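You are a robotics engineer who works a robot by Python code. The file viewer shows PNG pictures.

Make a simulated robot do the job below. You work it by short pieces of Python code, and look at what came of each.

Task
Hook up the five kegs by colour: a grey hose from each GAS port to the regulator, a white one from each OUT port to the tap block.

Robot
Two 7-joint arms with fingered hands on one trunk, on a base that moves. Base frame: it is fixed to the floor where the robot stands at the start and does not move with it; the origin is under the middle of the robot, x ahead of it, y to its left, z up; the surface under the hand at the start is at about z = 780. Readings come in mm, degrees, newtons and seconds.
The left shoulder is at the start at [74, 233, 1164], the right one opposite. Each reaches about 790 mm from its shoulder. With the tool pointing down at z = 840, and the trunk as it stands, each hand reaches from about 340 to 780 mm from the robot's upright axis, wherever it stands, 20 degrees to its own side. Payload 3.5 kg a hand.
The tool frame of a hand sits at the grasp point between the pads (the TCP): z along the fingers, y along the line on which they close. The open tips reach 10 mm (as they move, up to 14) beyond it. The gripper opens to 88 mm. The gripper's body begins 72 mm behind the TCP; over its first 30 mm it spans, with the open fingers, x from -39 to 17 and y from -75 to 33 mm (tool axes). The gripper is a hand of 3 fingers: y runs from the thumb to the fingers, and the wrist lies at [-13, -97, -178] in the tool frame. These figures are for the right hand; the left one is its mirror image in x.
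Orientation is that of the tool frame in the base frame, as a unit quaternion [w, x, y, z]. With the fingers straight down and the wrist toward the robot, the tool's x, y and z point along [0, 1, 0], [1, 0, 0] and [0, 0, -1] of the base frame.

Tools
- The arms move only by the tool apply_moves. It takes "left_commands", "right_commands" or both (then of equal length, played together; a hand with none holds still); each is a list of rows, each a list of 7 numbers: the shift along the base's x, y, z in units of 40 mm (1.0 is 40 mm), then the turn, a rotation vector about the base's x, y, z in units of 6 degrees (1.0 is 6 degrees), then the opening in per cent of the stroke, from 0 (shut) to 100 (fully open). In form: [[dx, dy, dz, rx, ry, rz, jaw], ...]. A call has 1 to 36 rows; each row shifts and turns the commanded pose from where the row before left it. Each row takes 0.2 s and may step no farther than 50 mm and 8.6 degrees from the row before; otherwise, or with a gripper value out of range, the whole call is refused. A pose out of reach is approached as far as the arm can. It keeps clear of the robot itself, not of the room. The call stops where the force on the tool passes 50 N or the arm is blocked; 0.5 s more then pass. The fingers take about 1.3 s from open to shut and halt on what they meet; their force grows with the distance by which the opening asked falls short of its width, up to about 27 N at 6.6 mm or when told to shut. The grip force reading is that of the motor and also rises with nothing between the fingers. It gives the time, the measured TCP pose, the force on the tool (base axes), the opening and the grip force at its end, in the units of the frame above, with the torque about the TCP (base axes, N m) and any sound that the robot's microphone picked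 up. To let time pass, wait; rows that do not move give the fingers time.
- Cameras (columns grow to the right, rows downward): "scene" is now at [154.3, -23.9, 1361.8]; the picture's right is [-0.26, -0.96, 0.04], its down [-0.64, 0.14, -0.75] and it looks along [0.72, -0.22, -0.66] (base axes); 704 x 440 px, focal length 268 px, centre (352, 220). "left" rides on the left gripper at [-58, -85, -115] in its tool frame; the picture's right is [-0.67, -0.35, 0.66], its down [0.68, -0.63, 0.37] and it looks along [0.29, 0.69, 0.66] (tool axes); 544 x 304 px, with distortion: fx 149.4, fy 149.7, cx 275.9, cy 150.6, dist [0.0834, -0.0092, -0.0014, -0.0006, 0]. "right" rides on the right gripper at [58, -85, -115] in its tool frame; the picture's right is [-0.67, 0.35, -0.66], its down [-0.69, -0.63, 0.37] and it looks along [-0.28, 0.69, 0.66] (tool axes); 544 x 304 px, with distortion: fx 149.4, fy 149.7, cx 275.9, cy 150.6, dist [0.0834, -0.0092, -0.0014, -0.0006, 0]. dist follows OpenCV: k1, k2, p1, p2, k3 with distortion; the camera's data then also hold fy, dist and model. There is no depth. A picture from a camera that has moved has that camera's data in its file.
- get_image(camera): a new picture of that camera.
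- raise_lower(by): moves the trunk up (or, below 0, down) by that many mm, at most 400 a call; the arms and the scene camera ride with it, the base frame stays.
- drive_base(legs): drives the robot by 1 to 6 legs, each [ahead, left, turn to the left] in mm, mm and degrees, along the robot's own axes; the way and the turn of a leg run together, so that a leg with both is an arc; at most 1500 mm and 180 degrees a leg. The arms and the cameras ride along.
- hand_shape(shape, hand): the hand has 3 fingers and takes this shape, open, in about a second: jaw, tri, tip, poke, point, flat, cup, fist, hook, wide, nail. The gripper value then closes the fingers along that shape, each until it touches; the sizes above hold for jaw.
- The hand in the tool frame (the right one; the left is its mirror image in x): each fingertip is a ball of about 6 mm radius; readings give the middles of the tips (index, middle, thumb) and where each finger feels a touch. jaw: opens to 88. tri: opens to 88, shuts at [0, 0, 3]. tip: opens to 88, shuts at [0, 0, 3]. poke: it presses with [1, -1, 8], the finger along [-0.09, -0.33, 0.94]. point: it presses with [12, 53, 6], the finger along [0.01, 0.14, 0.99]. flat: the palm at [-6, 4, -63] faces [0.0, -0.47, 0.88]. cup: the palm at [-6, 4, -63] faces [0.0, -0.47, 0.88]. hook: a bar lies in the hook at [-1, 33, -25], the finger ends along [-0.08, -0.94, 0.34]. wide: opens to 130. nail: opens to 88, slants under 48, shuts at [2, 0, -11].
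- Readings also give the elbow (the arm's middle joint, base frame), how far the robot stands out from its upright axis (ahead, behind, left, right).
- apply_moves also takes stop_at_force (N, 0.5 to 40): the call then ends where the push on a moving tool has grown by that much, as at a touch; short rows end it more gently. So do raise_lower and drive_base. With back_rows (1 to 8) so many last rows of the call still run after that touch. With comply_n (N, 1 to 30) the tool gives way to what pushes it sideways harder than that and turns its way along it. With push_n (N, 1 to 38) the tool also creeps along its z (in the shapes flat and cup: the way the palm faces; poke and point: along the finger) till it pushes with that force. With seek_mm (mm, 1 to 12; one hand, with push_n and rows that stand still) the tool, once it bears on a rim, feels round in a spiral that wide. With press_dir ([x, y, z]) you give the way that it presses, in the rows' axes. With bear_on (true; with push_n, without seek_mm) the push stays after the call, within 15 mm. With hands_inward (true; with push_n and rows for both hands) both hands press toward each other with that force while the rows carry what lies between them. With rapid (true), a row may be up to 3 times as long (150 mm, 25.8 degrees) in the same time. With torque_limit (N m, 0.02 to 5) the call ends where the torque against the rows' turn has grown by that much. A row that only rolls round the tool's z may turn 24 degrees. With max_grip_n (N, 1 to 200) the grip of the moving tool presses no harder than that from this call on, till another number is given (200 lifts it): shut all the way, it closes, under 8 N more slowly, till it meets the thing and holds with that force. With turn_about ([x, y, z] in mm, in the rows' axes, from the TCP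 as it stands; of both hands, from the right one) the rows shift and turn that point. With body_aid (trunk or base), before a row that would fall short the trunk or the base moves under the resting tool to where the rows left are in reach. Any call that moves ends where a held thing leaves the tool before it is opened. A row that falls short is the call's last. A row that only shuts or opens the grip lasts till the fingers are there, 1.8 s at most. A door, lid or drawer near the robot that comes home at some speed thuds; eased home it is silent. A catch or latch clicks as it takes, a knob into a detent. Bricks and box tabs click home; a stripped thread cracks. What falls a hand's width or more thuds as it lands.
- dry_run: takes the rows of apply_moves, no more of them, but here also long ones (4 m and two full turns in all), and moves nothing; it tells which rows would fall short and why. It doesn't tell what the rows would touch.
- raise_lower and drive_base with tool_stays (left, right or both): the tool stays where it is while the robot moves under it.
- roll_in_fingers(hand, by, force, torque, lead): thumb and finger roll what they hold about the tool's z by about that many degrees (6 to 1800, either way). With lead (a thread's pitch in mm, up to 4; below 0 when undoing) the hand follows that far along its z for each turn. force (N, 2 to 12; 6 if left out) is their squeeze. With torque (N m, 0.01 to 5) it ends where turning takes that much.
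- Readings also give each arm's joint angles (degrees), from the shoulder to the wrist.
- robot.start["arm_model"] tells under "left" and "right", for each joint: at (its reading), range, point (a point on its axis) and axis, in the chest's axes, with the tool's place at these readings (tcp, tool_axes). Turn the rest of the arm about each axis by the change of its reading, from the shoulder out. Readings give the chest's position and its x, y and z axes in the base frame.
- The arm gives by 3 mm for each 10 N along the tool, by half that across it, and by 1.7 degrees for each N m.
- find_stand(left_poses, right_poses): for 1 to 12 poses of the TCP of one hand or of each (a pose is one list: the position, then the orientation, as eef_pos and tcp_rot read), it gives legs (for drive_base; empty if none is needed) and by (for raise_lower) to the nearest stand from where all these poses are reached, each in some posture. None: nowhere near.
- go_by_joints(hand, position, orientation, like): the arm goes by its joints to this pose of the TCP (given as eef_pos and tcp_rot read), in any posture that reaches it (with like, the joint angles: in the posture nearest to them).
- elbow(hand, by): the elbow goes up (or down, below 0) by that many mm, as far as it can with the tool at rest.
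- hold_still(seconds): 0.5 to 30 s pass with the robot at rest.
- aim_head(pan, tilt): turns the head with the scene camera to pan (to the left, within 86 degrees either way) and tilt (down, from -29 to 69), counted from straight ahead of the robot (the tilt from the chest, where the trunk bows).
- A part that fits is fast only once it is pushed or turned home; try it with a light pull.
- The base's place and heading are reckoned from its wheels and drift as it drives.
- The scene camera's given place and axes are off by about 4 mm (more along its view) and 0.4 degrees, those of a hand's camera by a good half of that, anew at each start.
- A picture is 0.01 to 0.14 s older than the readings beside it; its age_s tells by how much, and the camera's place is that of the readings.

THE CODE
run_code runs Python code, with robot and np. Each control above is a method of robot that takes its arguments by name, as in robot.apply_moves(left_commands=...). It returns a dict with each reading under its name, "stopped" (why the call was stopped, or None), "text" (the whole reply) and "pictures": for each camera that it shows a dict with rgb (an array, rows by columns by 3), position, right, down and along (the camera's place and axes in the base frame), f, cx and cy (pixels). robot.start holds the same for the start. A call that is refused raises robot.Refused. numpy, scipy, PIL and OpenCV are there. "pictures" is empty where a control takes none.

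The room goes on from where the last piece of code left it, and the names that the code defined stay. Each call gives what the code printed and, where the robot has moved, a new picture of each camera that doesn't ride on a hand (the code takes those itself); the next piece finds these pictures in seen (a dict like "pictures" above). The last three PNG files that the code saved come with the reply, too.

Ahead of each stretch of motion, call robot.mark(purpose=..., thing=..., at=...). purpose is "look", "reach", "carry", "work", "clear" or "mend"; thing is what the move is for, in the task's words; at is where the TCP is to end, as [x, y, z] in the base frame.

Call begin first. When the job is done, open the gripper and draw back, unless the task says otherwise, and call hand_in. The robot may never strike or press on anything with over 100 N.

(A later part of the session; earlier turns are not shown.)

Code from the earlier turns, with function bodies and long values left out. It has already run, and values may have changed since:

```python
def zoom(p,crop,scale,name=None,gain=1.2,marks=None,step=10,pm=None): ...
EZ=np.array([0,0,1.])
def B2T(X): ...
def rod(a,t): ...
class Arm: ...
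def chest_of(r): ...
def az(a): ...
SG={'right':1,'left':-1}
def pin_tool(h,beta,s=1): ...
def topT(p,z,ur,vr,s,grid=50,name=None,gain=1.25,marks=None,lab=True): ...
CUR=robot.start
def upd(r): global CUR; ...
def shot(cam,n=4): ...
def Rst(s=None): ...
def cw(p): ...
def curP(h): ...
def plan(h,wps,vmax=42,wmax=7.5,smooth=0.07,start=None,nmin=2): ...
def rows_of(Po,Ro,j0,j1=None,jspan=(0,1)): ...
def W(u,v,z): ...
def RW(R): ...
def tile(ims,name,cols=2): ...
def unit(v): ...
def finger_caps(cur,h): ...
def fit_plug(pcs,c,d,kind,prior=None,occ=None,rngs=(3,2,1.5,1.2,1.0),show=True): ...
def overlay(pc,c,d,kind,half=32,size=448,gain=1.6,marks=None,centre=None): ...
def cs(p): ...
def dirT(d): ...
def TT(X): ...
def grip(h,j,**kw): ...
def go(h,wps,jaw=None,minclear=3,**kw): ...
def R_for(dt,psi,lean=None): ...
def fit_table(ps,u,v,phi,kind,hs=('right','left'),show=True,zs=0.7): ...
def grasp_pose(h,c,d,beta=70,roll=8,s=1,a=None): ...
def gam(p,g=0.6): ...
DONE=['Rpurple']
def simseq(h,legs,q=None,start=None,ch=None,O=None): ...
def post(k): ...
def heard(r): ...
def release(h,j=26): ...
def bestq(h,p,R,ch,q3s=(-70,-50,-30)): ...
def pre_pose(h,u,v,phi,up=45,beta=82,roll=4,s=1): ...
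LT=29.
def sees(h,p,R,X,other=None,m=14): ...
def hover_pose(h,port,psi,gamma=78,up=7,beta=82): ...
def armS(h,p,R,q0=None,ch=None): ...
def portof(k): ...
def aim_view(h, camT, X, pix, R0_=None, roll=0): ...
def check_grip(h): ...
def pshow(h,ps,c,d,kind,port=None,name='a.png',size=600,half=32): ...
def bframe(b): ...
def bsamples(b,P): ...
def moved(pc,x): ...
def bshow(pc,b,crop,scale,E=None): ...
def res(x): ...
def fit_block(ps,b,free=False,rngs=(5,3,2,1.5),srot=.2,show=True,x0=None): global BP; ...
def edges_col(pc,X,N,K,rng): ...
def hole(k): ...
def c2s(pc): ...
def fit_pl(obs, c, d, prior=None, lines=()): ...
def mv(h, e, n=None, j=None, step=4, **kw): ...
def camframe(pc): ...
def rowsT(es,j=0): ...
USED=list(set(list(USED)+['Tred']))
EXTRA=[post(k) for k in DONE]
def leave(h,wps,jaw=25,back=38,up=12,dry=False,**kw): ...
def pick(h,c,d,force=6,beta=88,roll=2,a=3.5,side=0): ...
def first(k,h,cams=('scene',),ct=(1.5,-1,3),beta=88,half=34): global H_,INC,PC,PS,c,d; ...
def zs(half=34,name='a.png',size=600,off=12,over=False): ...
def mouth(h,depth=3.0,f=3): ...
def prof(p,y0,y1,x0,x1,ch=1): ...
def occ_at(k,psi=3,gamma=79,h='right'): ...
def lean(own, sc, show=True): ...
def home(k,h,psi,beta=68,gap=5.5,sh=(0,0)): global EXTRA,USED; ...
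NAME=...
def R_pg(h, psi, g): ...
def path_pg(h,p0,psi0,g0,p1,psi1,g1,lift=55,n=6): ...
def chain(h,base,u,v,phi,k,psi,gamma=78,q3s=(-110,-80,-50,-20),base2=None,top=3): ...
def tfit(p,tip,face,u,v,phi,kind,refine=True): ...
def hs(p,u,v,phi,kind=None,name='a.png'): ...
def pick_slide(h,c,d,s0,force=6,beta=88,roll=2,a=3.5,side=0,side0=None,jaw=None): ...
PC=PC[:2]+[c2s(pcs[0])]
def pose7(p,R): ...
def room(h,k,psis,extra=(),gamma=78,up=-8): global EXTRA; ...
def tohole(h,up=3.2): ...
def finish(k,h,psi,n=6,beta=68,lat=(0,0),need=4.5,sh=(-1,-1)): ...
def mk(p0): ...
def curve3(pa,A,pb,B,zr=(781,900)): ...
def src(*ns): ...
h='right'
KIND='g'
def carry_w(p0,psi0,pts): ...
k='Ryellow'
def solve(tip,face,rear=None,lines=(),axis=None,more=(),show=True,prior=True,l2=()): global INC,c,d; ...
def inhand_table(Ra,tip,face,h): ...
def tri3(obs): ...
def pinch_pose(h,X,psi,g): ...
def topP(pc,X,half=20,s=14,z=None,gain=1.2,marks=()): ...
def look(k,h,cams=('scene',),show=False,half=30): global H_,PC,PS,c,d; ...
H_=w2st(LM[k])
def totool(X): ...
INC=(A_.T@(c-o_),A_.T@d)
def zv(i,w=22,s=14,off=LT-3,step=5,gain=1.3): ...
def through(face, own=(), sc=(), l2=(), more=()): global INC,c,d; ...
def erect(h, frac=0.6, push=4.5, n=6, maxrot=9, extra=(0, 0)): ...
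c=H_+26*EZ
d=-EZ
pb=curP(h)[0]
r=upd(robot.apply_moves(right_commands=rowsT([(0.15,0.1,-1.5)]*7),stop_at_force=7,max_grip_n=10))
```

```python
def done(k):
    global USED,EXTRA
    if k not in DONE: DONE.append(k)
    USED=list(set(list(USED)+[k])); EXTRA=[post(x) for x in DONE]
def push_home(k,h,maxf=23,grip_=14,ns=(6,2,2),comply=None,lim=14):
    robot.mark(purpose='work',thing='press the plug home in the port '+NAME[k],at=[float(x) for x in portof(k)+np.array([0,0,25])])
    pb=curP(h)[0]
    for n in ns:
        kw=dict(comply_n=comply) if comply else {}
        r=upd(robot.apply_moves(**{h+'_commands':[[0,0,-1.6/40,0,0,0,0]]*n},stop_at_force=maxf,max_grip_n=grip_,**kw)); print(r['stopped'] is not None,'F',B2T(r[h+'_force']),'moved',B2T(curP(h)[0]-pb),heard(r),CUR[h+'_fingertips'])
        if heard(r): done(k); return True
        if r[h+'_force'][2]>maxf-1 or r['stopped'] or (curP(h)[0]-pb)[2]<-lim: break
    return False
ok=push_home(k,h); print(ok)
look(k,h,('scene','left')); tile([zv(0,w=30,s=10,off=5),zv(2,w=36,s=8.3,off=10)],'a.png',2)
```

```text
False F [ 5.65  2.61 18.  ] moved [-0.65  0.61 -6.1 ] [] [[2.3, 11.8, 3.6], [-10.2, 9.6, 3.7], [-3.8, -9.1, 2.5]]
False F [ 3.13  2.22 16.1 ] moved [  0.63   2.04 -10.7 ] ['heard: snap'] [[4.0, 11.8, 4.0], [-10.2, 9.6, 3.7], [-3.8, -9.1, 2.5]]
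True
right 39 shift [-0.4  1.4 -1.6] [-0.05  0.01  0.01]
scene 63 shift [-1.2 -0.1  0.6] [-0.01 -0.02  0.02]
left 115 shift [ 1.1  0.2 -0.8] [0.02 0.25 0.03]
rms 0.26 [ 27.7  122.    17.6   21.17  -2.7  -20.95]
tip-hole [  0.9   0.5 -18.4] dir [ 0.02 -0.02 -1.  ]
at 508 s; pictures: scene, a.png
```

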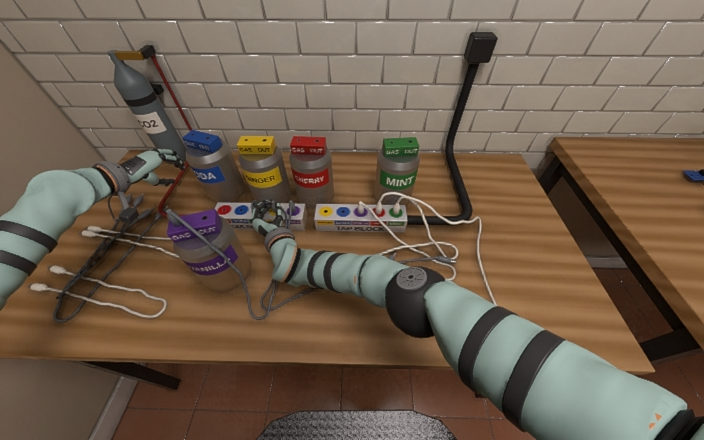

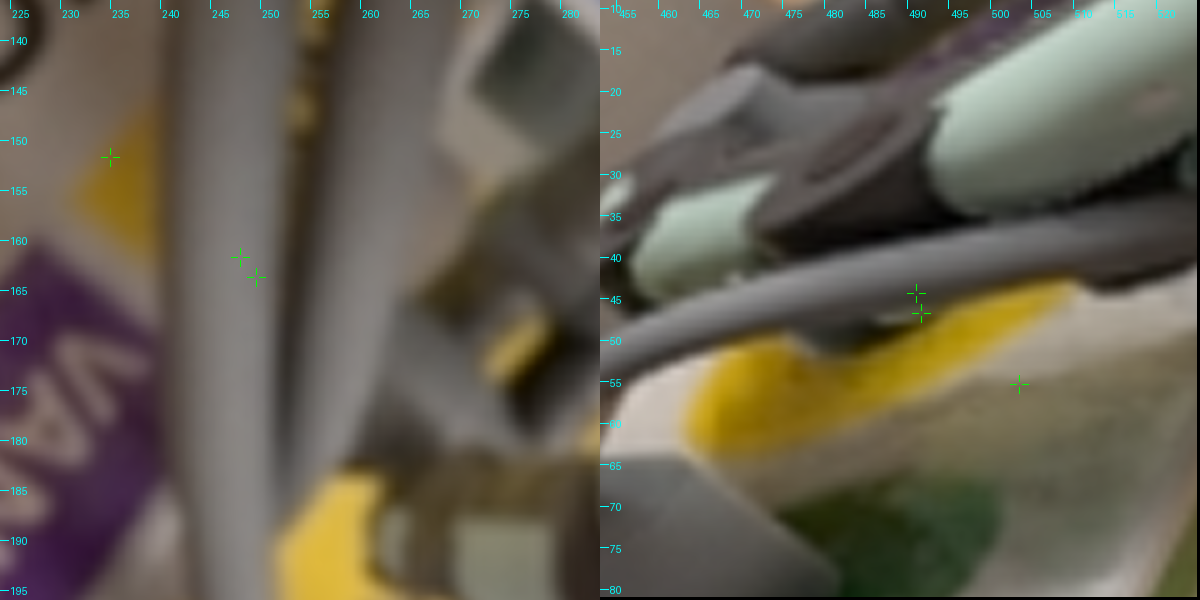

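```python
pp,RR=curP(h)
w=[(pp+W(-12,0,22)-W(0,0,0),RW(R_pg(h,-4,74))),(W(690,240,925),RW(R_pg(h,-5,55))),(W(640,120,975),RW(R_pg(h,-25,30))),(W(590,-60,960),RW(R_pg(h,-50,10)))]
robot.mark(purpose='clear',thing='grey plug seated in the ginger regulator port',at=[float(x) for x in w[-1][0]])
simseq(h,[('leave',w)])
release(h,27); print(B2T(CUR[h+'_force']))
go(h,w[:2],vmax=20,minclear=-5,jaw=27); print(B2T(CUR[h+'_force']))
Ra=shot(h); La=shot('left'); tile([zoom(gam(Ra,.8),(60,0,400,304),2.6,step=20),zoom(gam(La,.8),(300,0,544,218),3.6,step=20)],'a.png',2)
```

```text
leave 15 {'qend': array([ 70.,  59., -57., 125.,  78., -87.,  65.]), 'err': 0.0, 'marg': 11, 'clear': (8, 'table', 9)}
[ 1.24 -1.35  0.8 ]
t 511.7 stop=None | T [689.5 240.9 923.7] F [ 0.5 -0.4 -0.4] w 24.2 gf 0.1 q [ 88   9 -81  74  32 -55  25] || right joints allow a turn about the tool's z of: [70.0, -60.0]
[ 0.45 -0.37 -0.4 ]
at 512 s; pictures: scene, a.png
```

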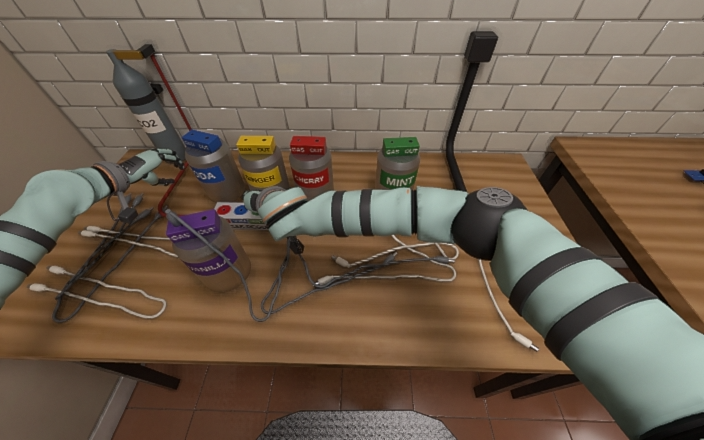

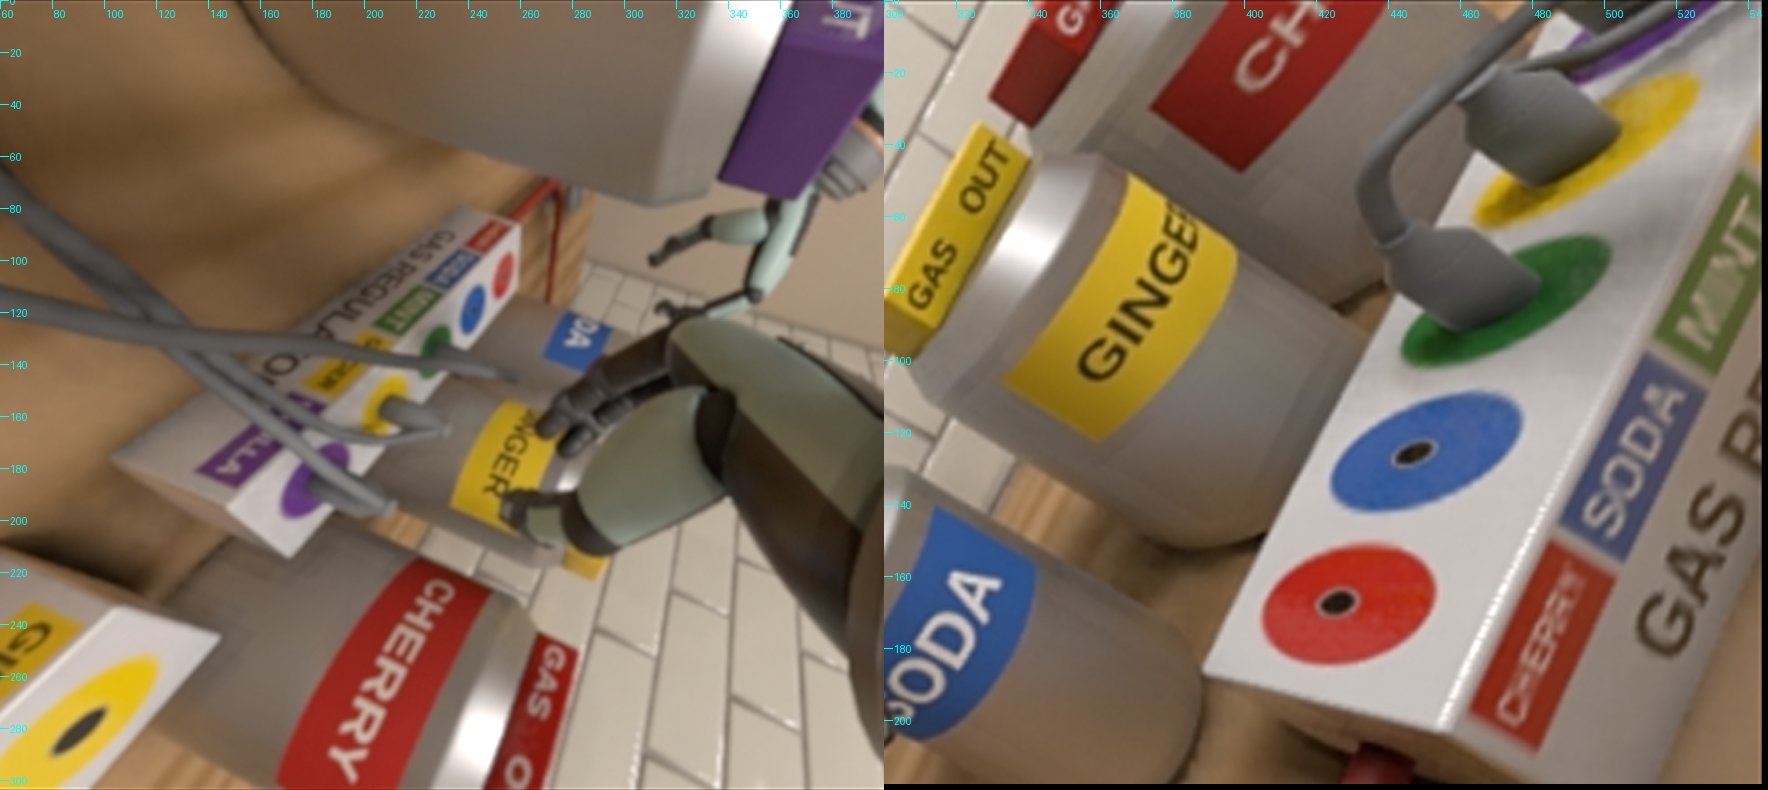

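```python
S=shot('scene',8)
topT(cw(gam(S,.8)),786,(380,720),(-360,300),2.8,grid=50,name='m.png')
tile([zoom(gam(S,.8),(290,225,480,305),9.5,step=10)],'a.png',1)
```

```text
at 512 s; pictures: m.png, a.png
```

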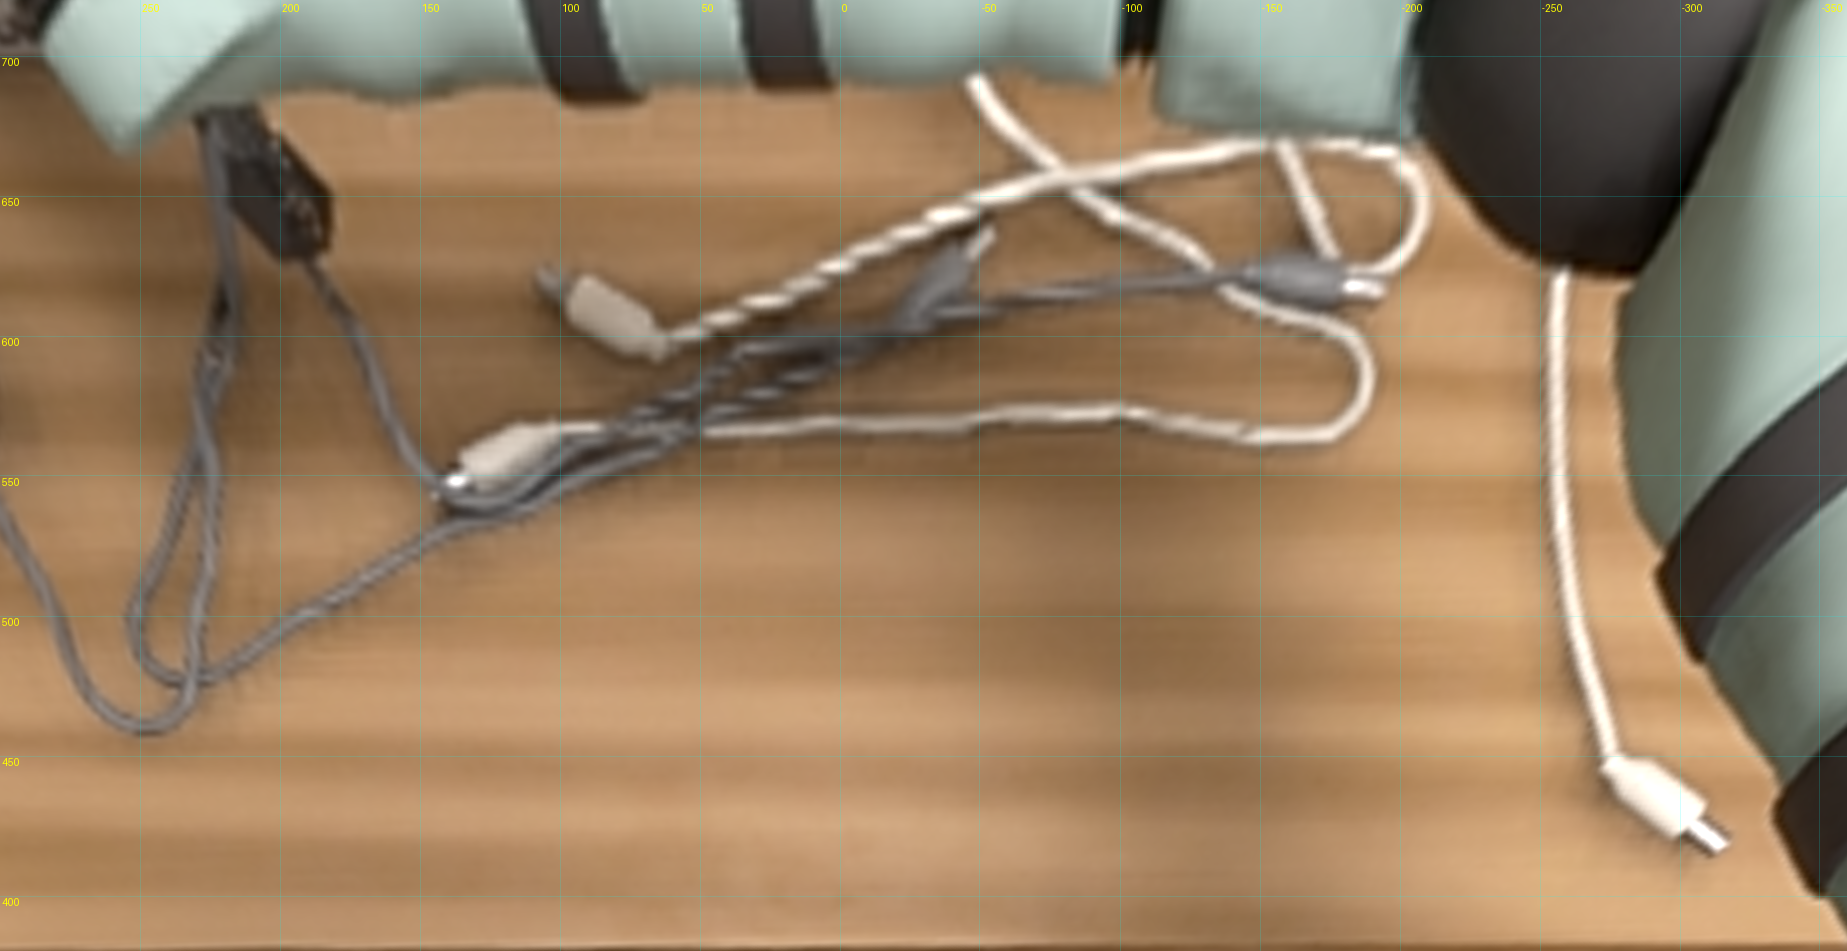

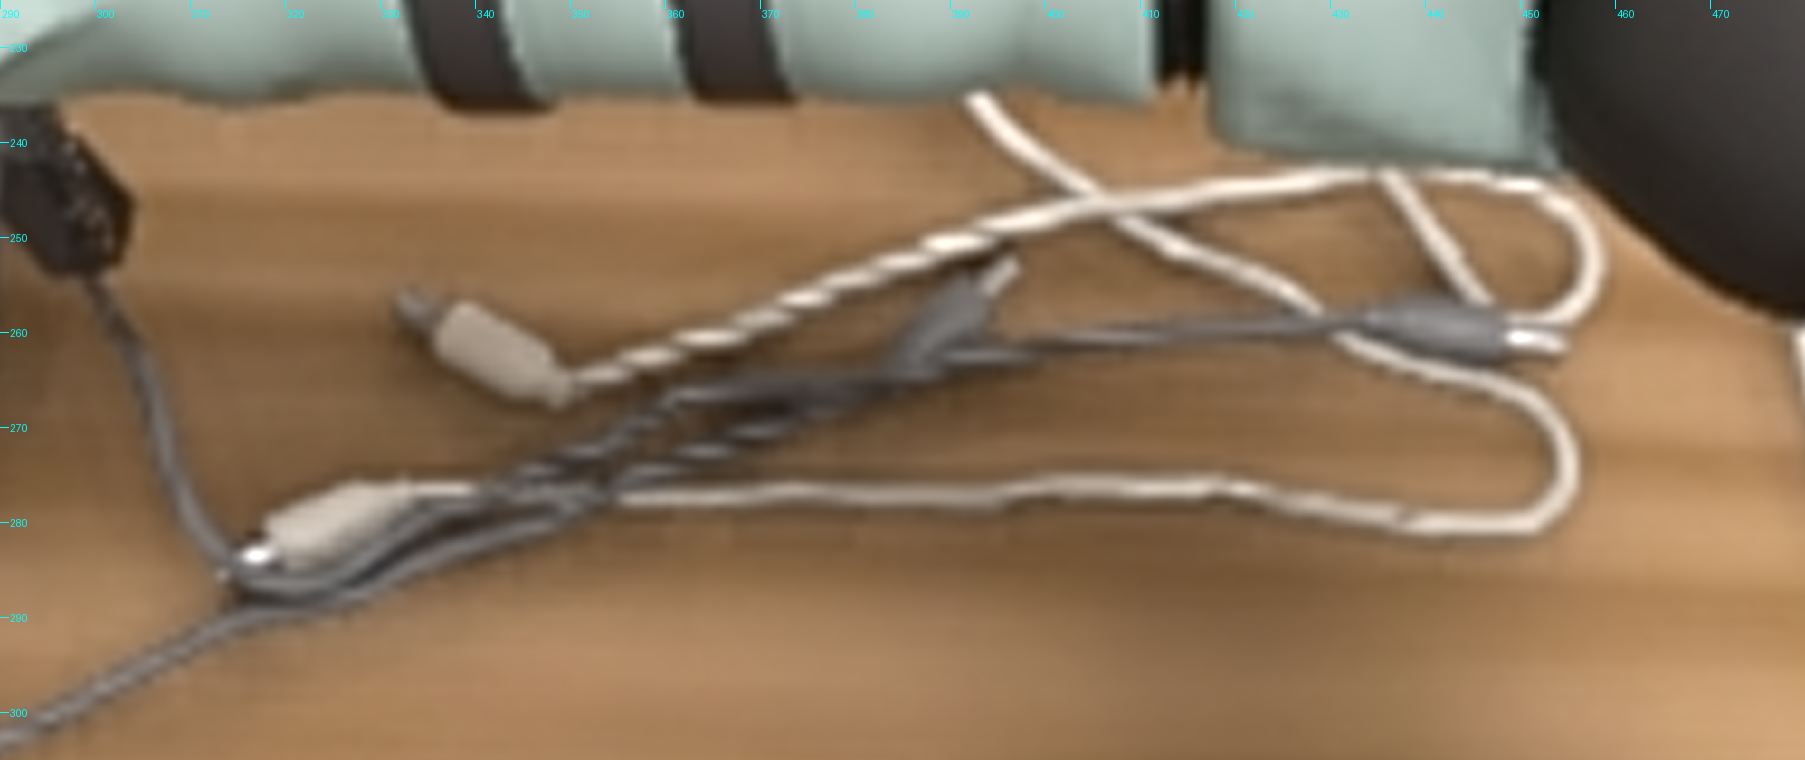

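```python
k='Ggreen'
def hover2(h,k,psi,g,up=8,ct=(8,-1,3),beta=88):
    R=R_for(pin_tool(h,g),psi); return portof(k)+up*EZ-R@(np.array(ct)*np.array([SG[h],1,1])+LT*pin_tool(h,beta)),R
pq,Rq=pre_pose(h,620,-165,-96,up=45,beta=88,roll=2)
w1=[(W(670,120,965),RW(R_pg(h,15,42))),(W(635,-60,925),RW(R_pg(h,55,15))),(pq,Rq)]
for psi in(30,15,0,-10):
    ph,Rh=hover2(h,k,psi,73)
    w2=[(pq+np.array([0,0,10]),Rq),(W(660,-130,930),RW(R_pg(h,68,20))),(W(730,-85,1015),RW(R_pg(h,(68+psi)/2,50))),(ph-40*Rh[:,2]+8*EZ,Rh),(ph,Rh)]
    print(psi,TT(ph)); simseq(h,[('pre',w1),('down',[(pq-45*EZ,Rq)]),('carry',w2)])
go(h,w1,dry=True)
```

```text
30 [ 842.9  -30.7 1018.6]
pre 16 {'qend': array([  81.,   38.,  -83.,   54.,  161., -131.,  -94.]), 'err': 0.0, 'marg': 2, 'clear': (52, 'purple', 1)}
down 3 {'qend': array([  76.,   33.,  -82.,   45.,  155., -128., -100.]), 'err': 0.0, 'marg': 4, 'clear': (21, 'table', 2)}
carry 16 {'qend': array([  69.,   30.,  -25.,   49.,  129.,  -65., -129.]), 'err': 0.0, 'marg': 2, 'clear': (35, 'table', 2)}
15 [ 843.9  -32.3 1018.6]
pre 16 {'qend': array([  81.,   38.,  -83.,   54.,  161., -131.,  -94.]), 'err': 0.0, 'marg': 2, 'clear': (52, 'purple', 1)}
down 3 {'qend': array([  76.,   33.,  -82.,   45.,  155., -128., -100.]), 'err': 0.0, 'marg': 4, 'clear': (21, 'table', 2)}
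carry 17 {'qend': array([  63.,   34.,  -30.,   67.,  104.,  -42., -109.]), 'err': 0.0, 'marg': 2, 'clear': (35, 'table', 2)}
0 [ 844.4  -34.  1018.6]
pre 16 {'qend': array([  81.,   38.,  -83.,   54.,  161., -131.,  -94.]), 'err': 0.0, 'marg': 2, 'clear': (52, 'purple', 1)}
down 3 {'qend': array([  76.,   33.,  -82.,   45.,  155., -128., -100.]), 'err': 0.0, 'marg': 4, 'clear': (21, 'table', 2)}
carry 19 {'qend': array([ 64.,  37., -40.,  77.,  60., -30., -63.]), 'err': 0.0, 'marg': 2, 'clear': (35, 'table', 2)}
-10 [ 844.4  -35.3 1018.6]
pre 16 {'qend': array([  81.,   38.,  -83.,   54.,  161., -131.,  -94.]), 'err': 0.0, 'marg': 2, 'clear': (52, 'purple', 1)}
down 3 {'qend': array([  76.,   33.,  -82.,   45.,  155., -128., -100.]), 'err': 0.0, 'marg': 4, 'clear': (21, 'table', 2)}
carry 20 {'qend': array([ 62.,  33., -38.,  81.,  36., -39., -38.]), 'err': 0.0, 'marg': 2, 'clear': (35, 'table', 2)}
16 rows {'qend': array([  81.,   38.,  -83.,   54.,  161., -131.,  -94.]), 'err': 0.0, 'marg': 2, 'clear': (42, 'purple', 5)} every row is in reach
at 512 s; pictures: scene
```

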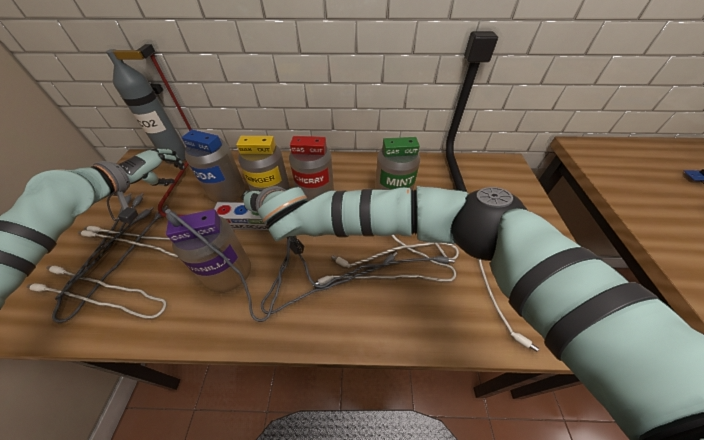

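```python
print(robot.start['arm_model']['right']['range'])
robot.mark(purpose='reach',thing='free plug of the mint gas hose',at=[float(x) for x in pq-45*EZ])
go(h,w1,jaw=25)
Ra=shot(h,6); S=shot('scene',6); hs(Ra,620,-165,-96)
```

```text
[[-66.0, 170.0], [-23.0, 147.0], [-147.0, 147.0], [2.0, 144.0], [-164.0, 164.0], [-164.0, 164.0], [-172.0, 172.0]]
t 515.4 stop=None | T [ 620.5 -162.9  836.2] F [-0.9  1.4  0. ] w 22.0 gf 0.1 q [  80   39  -82   55  161 -131  -93] || right joints allow a turn about the tool's z of: [120.0, -120.0]
at 515 s; pictures: scene, a.png
```

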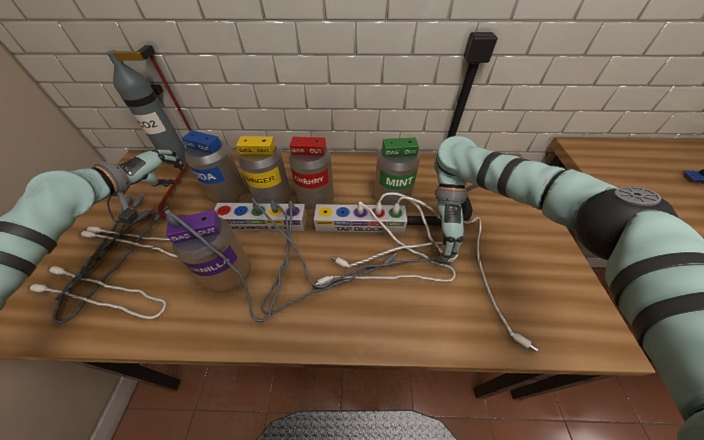

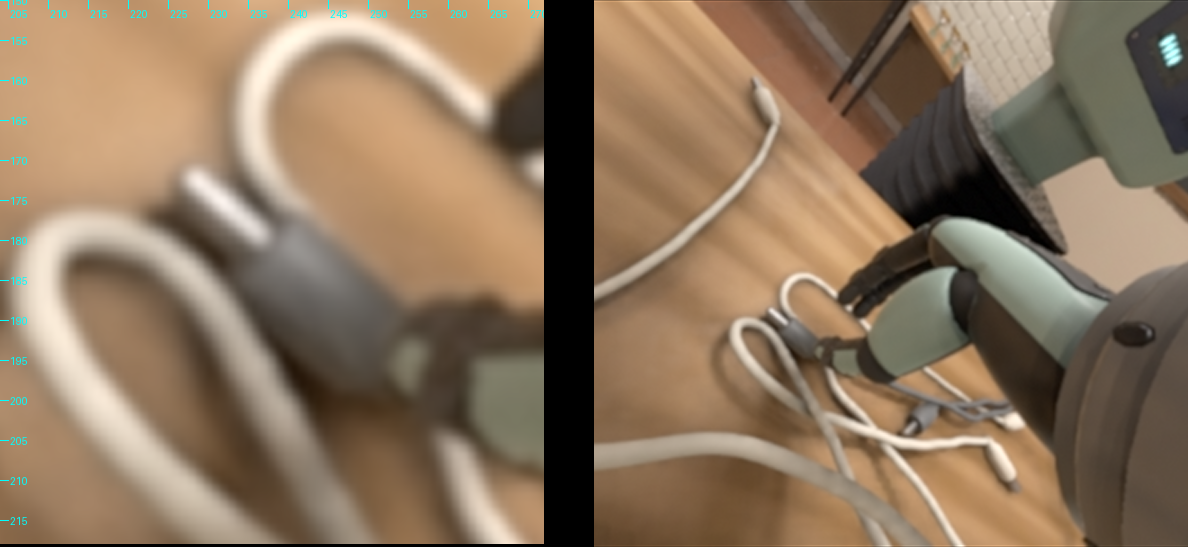

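```python
c,d=tfit(Ra,(227.6,172),(238,181.3),620,-165,-96,'g',refine=False)
t=TT(c); c,d=fit_table([Ra],t[0],t[1],dirT(d)[0],'g')
tile([topT(cw(gam(Ra,.8)),786,(570,690),(-230,-100),6,grid=10,gain=1.3),zoom(gam(Ra,.8),(60,100,360,304),3.5,step=20)],'a.png',2)
pshow(h,[Ra],c,d,'g',name='b.png')
```

```text
res [ 0.4  0.4 -0.5 -0.3]
[ 617.7 -161.8  787.8] (-99.4, -0.0)
fit [(37, 0.54)] sd [0.5 0.6 0.7 1.7 1.7]
plug [ 617.  -162.1  787.7] (-99.1, -0.1)
at 515 s; pictures: b.png
```

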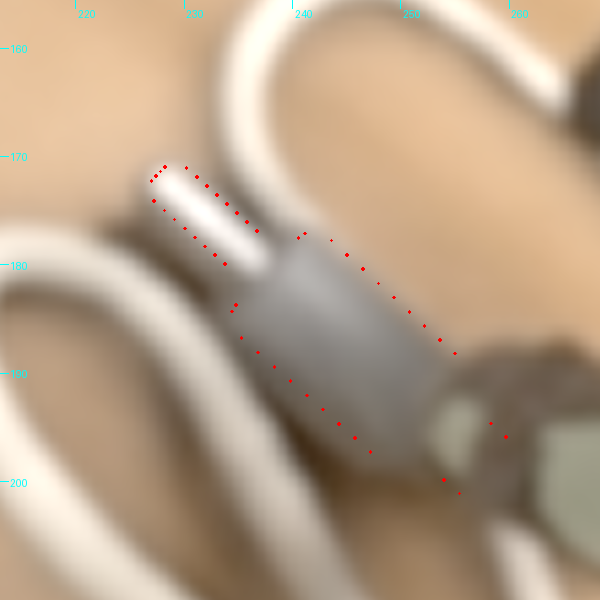

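```python
tile([topT(cw(gam(Ra,.8)),786,(570,690),(-230,-100),6,grid=10,gain=1.3),zoom(gam(Ra,.8),(60,100,360,304),3.2,step=20)],'m.png',2)
```

```text
at 515 s; pictures: m.png
```

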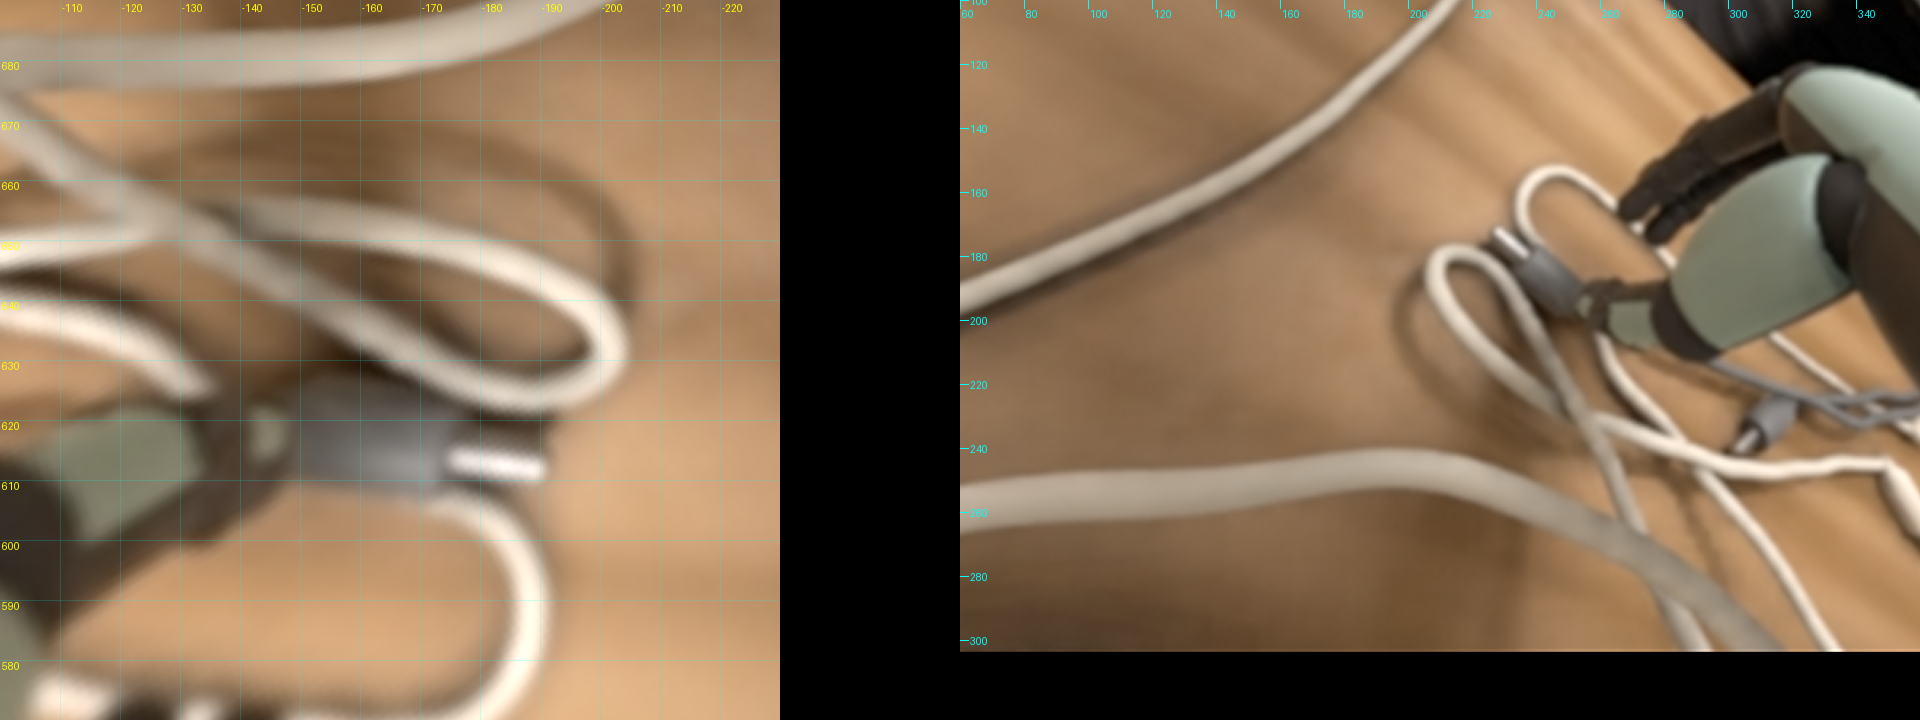

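```python
c0=W(618.8,-162.8,790.4)
c,d=fit_plug([cs(Ra),cs(S)],c0,Rst().T@az(-99),'g',occ=[np.vstack([finger_caps(p['cur'],kk) for kk in('right','left')]) for p in(Ra,S)],prior=lambda c,d:[(c[2]-790.4)/2,d[2]/.1],rngs=(1.6,1.2,1),show=True)
print(TT(c),dirT(d)); pshow(h,[Ra,S],c,d,'g',name='b.png')
```

```text
fit [(38, 0.59), (36, 0.54)] sd [0.4 0.5 0.7 1.7 2.8]
[ 617.7 -162.7  789. ] (-97.0, 2.3)
at 515 s; pictures: b.png
```

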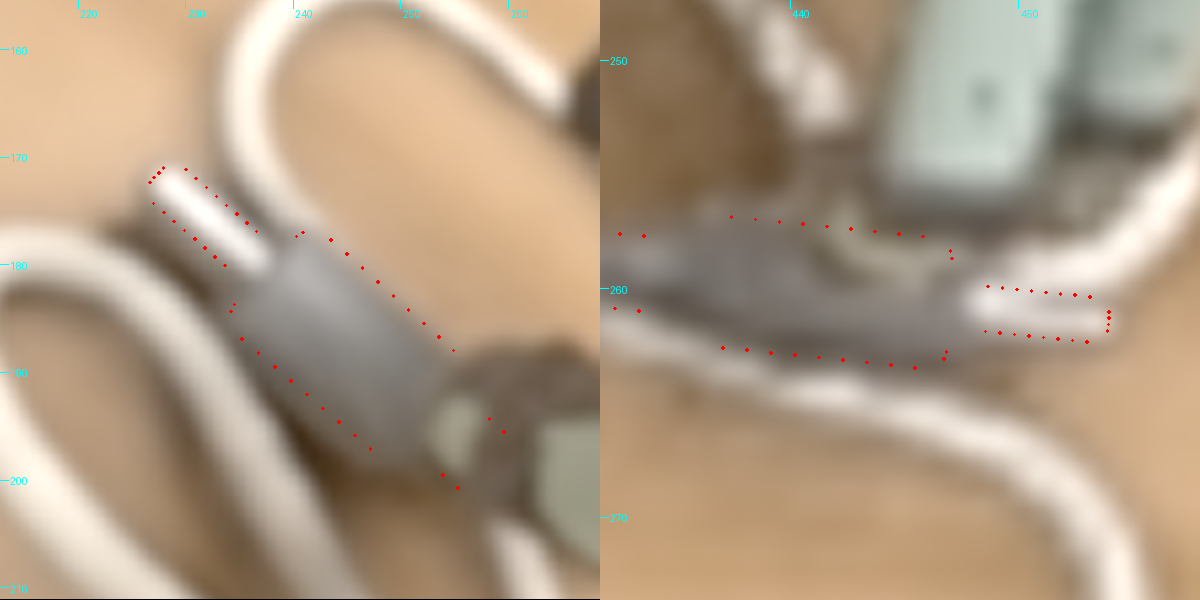

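```python
cG,dG=W(618,-162.6,789),Rst().T@az(-97.5)
pg,Rg,ct,dt=grasp_pose(h,cG,dG,beta=88,roll=13,a=9); pg=pg+(1.2+1.0)*EZ; print(TT(pg),ct)
ok=go(h,[(pg+20*EZ,Rg),(pg,Rg)],dry=True,minclear=-99)
if ok:
    go(h,[(pg+22*EZ,Rg),(pg+8*EZ,Rg)],vmax=14,wmax=5,minclear=-99,check=False,jaw=24); print(B2T(curP(h)[0]-pg))
    Ra=shot(h); c,d=fit_plug([cs(Ra)],cG,dG,'g',occ=[np.vstack([finger_caps(Ra['cur'],kk) for kk in('right','left')])],prior=lambda c,d:[(c[2]-789)/.5,d[2]/.03],rngs=(2,1.5,1.2,1),show=True)
    print(TT(c),dirT(d)); pshow(h,[Ra],c,d,'g',name='b.png',half=40)
```

```text
[ 619.  -155.6  792.7] [ 7.01 -0.5   2.9 ]
4 rows {'qend': array([  79.,   10.,  -66.,    4.,  162., -162.,  -96.]), 'err': 0.127, 'marg': 2, 'clear': (10, 'green', 8)} right hand would fall short: row 2, 3 (row 2: joint 5 at its end (1 is at the shoulder); short by 6.0 mm and 3.0 degrees; the last pose is in reach with the trunk moved by -100.0 mm; with body_aid the robot looks for a place from which the rows are in reach)
at 515 s; pictures: scene
```

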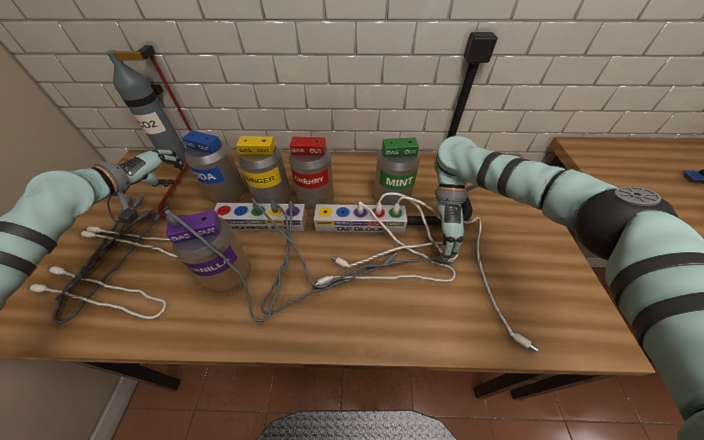

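```python
for ro in(9,7,5,3):
    pg,Rg,ct,dt=grasp_pose(h,cG,dG,beta=88,roll=ro,a=9); pg=pg+3.3*EZ
    print(ro,robot.dry_run(right_commands=rows_of(*plan(h,[(pg+20*EZ,Rg),(pg-2*EZ,Rg)],vmax=14),24))['text'].split('\n')[0][:150],bestq(h,pg,Rg,chest_of(CUR),q3s=(-80,-60)))
```

```text
9 every row is in reach ['[77, 23, -80, 24, -129, 145, -32] m18 c21', '[77, 23, -80, 24, 167, -146, -96] m-3 c21', '[73, 21, -60, 24, -158, 157, -41] m6 c21', '[73, 21, -60, 24, 157, -157, -86] m6 c21']
7 every row is in reach ['[76, 27, -80, 33, -124, 139, -23] m24 c22', '[76, 27, -80, 33, 163, -139, -96] m0 c22', '[71, 25, -60, 33, -153, 152, -32] m11 c22', '[71, 25, -60, 33, 154, -152, -85] m9 c22']
5 every row is in reach ['[76, 30, -80, 39, -120, 134, -17] m29 c22', '[76, 30, -80, 39, 160, -134, -97] m4 c22', '[70, 27, -60, 39, -149, 148, -26] m15 c22', '[70, 27, -60, 39, 152, -148, -85] m12 c22']
3 every row is in reach ['[76, 32, -80, 44, -118, 130, -11] m34 c23', '[76, 32, -80, 44, 156, -130, -97] m7 c23', '[69, 29, -60, 44, -145, 144, -20] m18 c23', '[69, 29, -60, 44, 149, -144, -86] m15 c23']
at 515 s; pictures: scene
```

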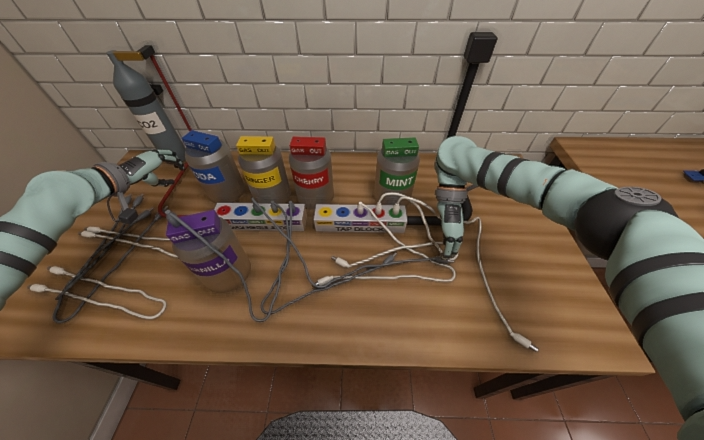

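```python
pg,Rg,ct,dt=grasp_pose(h,cG,dG,beta=88,roll=7,a=9); pg=pg+4*EZ
go(h,[(pg+22*EZ,Rg),(pg+9*EZ,Rg)],vmax=14,wmax=5,minclear=-99,check=False,jaw=24); print(B2T(curP(h)[0]-pg))
Ra=shot(h); c,d=fit_plug([cs(Ra)],cG,dG,'g',occ=[np.vstack([finger_caps(Ra['cur'],kk) for kk in('right','left')])],prior=lambda c,d:[(c[2]-789)/.5,d[2]/.03],rngs=(2,1.5,1.2,1),show=True)
print(TT(c),dirT(d)); pshow(h,[Ra],c,d,'g',name='b.png',half=40)
```

```text
t 516.8 stop=None | T [ 619.6 -155.4  803.8] F [ 0.1 -0.3 -0.2] w 21.2 gf 0.1 q [  76   30  -77   40  163 -140  -92] || right joints allow a turn about the tool's z of: [120.0, -120.0]
[0.89 0.13 9.3 ]
fit [(24, 0.29)] sd [0.5 0.5 0.5 1.9 1.8]
[ 616.6 -163.5  789. ] (-97.1, -0.0)
at 517 s; pictures: scene, b.png
```

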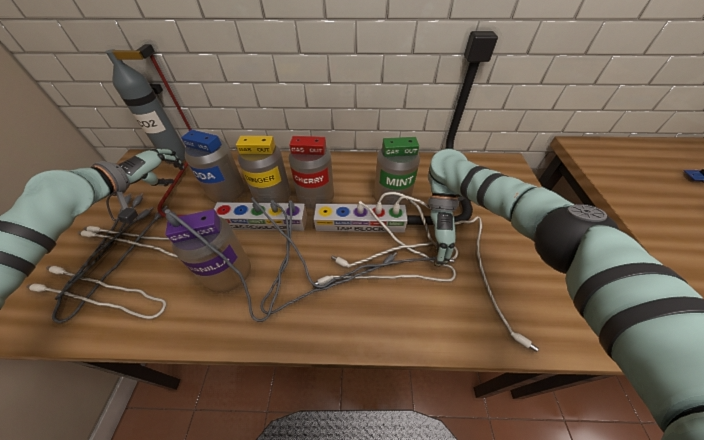

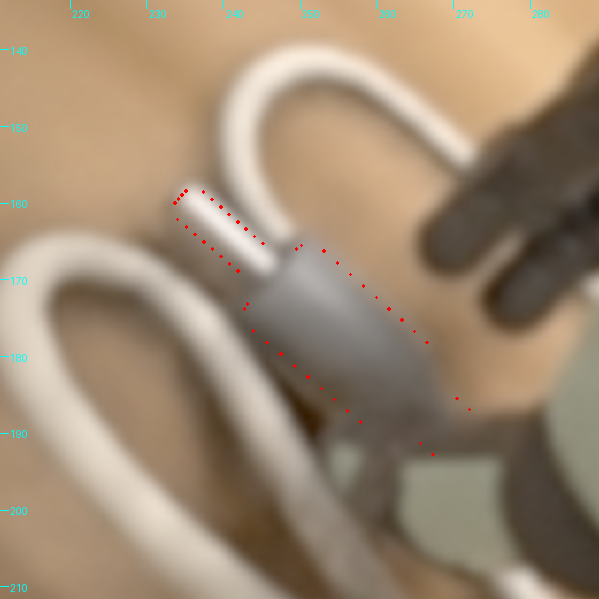

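```python
pg,Rg,ct,dt=grasp_pose(h,W(616.8,-163.4,789),dG,beta=88,roll=7,a=9); pg=pg+3.6*EZ
go(h,[(pg,Rg)],vmax=3,stop_at_force=2.5,smooth=0,minclear=-99,check=False); print(B2T(curP(h)[0]-pg))
grip(h,0,max_grip_n=7); print(CUR[h+'_fingertips'])
Ra=shot(h); S=shot('scene'); tile([zoom(gam(Ra,.8),(205,125,315,235),6,gain=1.3,step=5),zoom(gam(S,.8),(425,240,470,285),14.6,step=5)],'a.png',2)
```

```text
t 519.2 stop=None | T [ 616.8 -157.5  792.2] F [-0.6 -0.3  0.1] w 19.9 gf 0.0 q [  75   30  -77   39  161 -139  -93] || right joints allow a turn about the tool's z of: [120.0, -120.0]
[-0.75 -1.19 -1.9 ]
t 520.3 stop=None | T [ 616.6 -157.5  791.9] F [-1.   0.7  0.8] w 7.1 gf 5.1 q [  75   30  -77   39  161 -139  -93] || left_mean force: [-0.34, -0.24, 0.19] ; right_mean force: [0.31, 0.01, 0.01] ; right_touch: [[5.3, 4.6, 4.3], [-7.6, 4.4, 3.9], [0.0, -10.7, 3.0]] ; right joints allow a turn about the tool's z of: [120.0, -120.0]
[[5.0, 7.8, 4.2], [-9.5, 7.6, 3.0], [-0.3, -14.0, 2.3]]
at 521 s; pictures: scene, a.png
```

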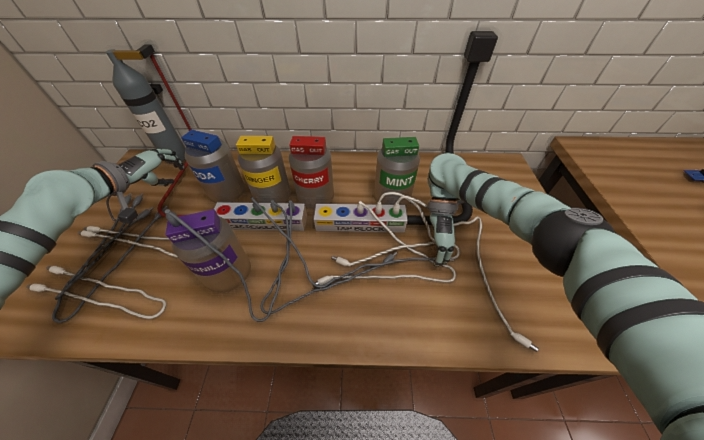

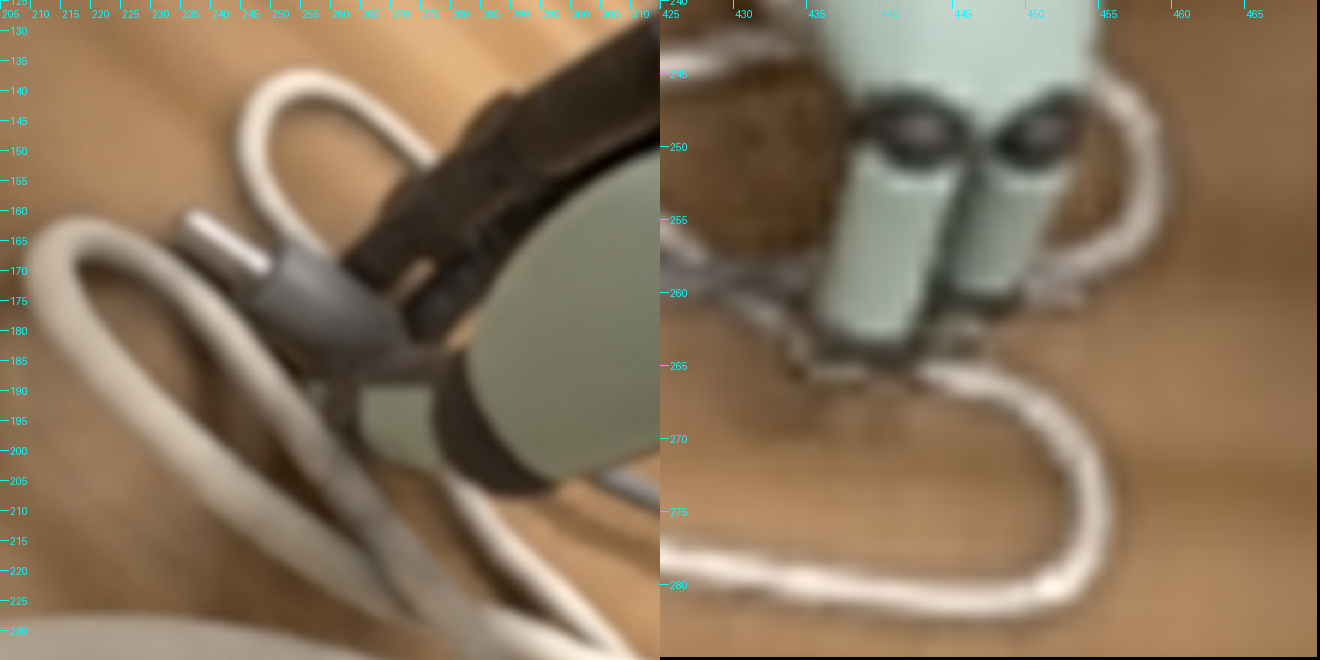

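```python
check_grip(h); pp,RR=curP(h); ph,Rh=hover2(h,k,0,74,ct=(7,-3,3))
robot.mark(purpose='carry',thing='grey hose plug to the mint keg GAS port',at=[float(x) for x in ph])
go(h,[(pp+W(0,8,28)-W(0,0,0),RW(R_pg(h,82,0)))],vmax=12,minclear=-99,check=False); print(CUR[h+'_fingertips'])
Ra=shot(h); S=shot('scene',6); tile([zoom(gam(Ra,.8),(185,115,375,304),3.5,gain=1.3,step=10),zoom(gam(S,.8),(240,190,480,330),4.7,step=10)],'a.png',1)
```

```text
t 522.2 stop=stopped in row 5 (right hand): the held thing left the tool; the commanded pose is now the measured one | T [ 617.1 -152.   811.6] F [-0.6 -0.7 -0.6] w 0.0 gf 4.0 q [  74   35  -71   52  155 -135  -89] || right joints allow a turn about the tool's z of: [220.0, -120.0] ; stopped in row 5 (right hand): the held thing left the tool; the commanded pose is now the measured one
[[5.1, 3.1, 4.4], [-8.1, 1.8, 3.3], [0.4, -6.4, 2.5]]
at 522 s; pictures: scene, a.png
```

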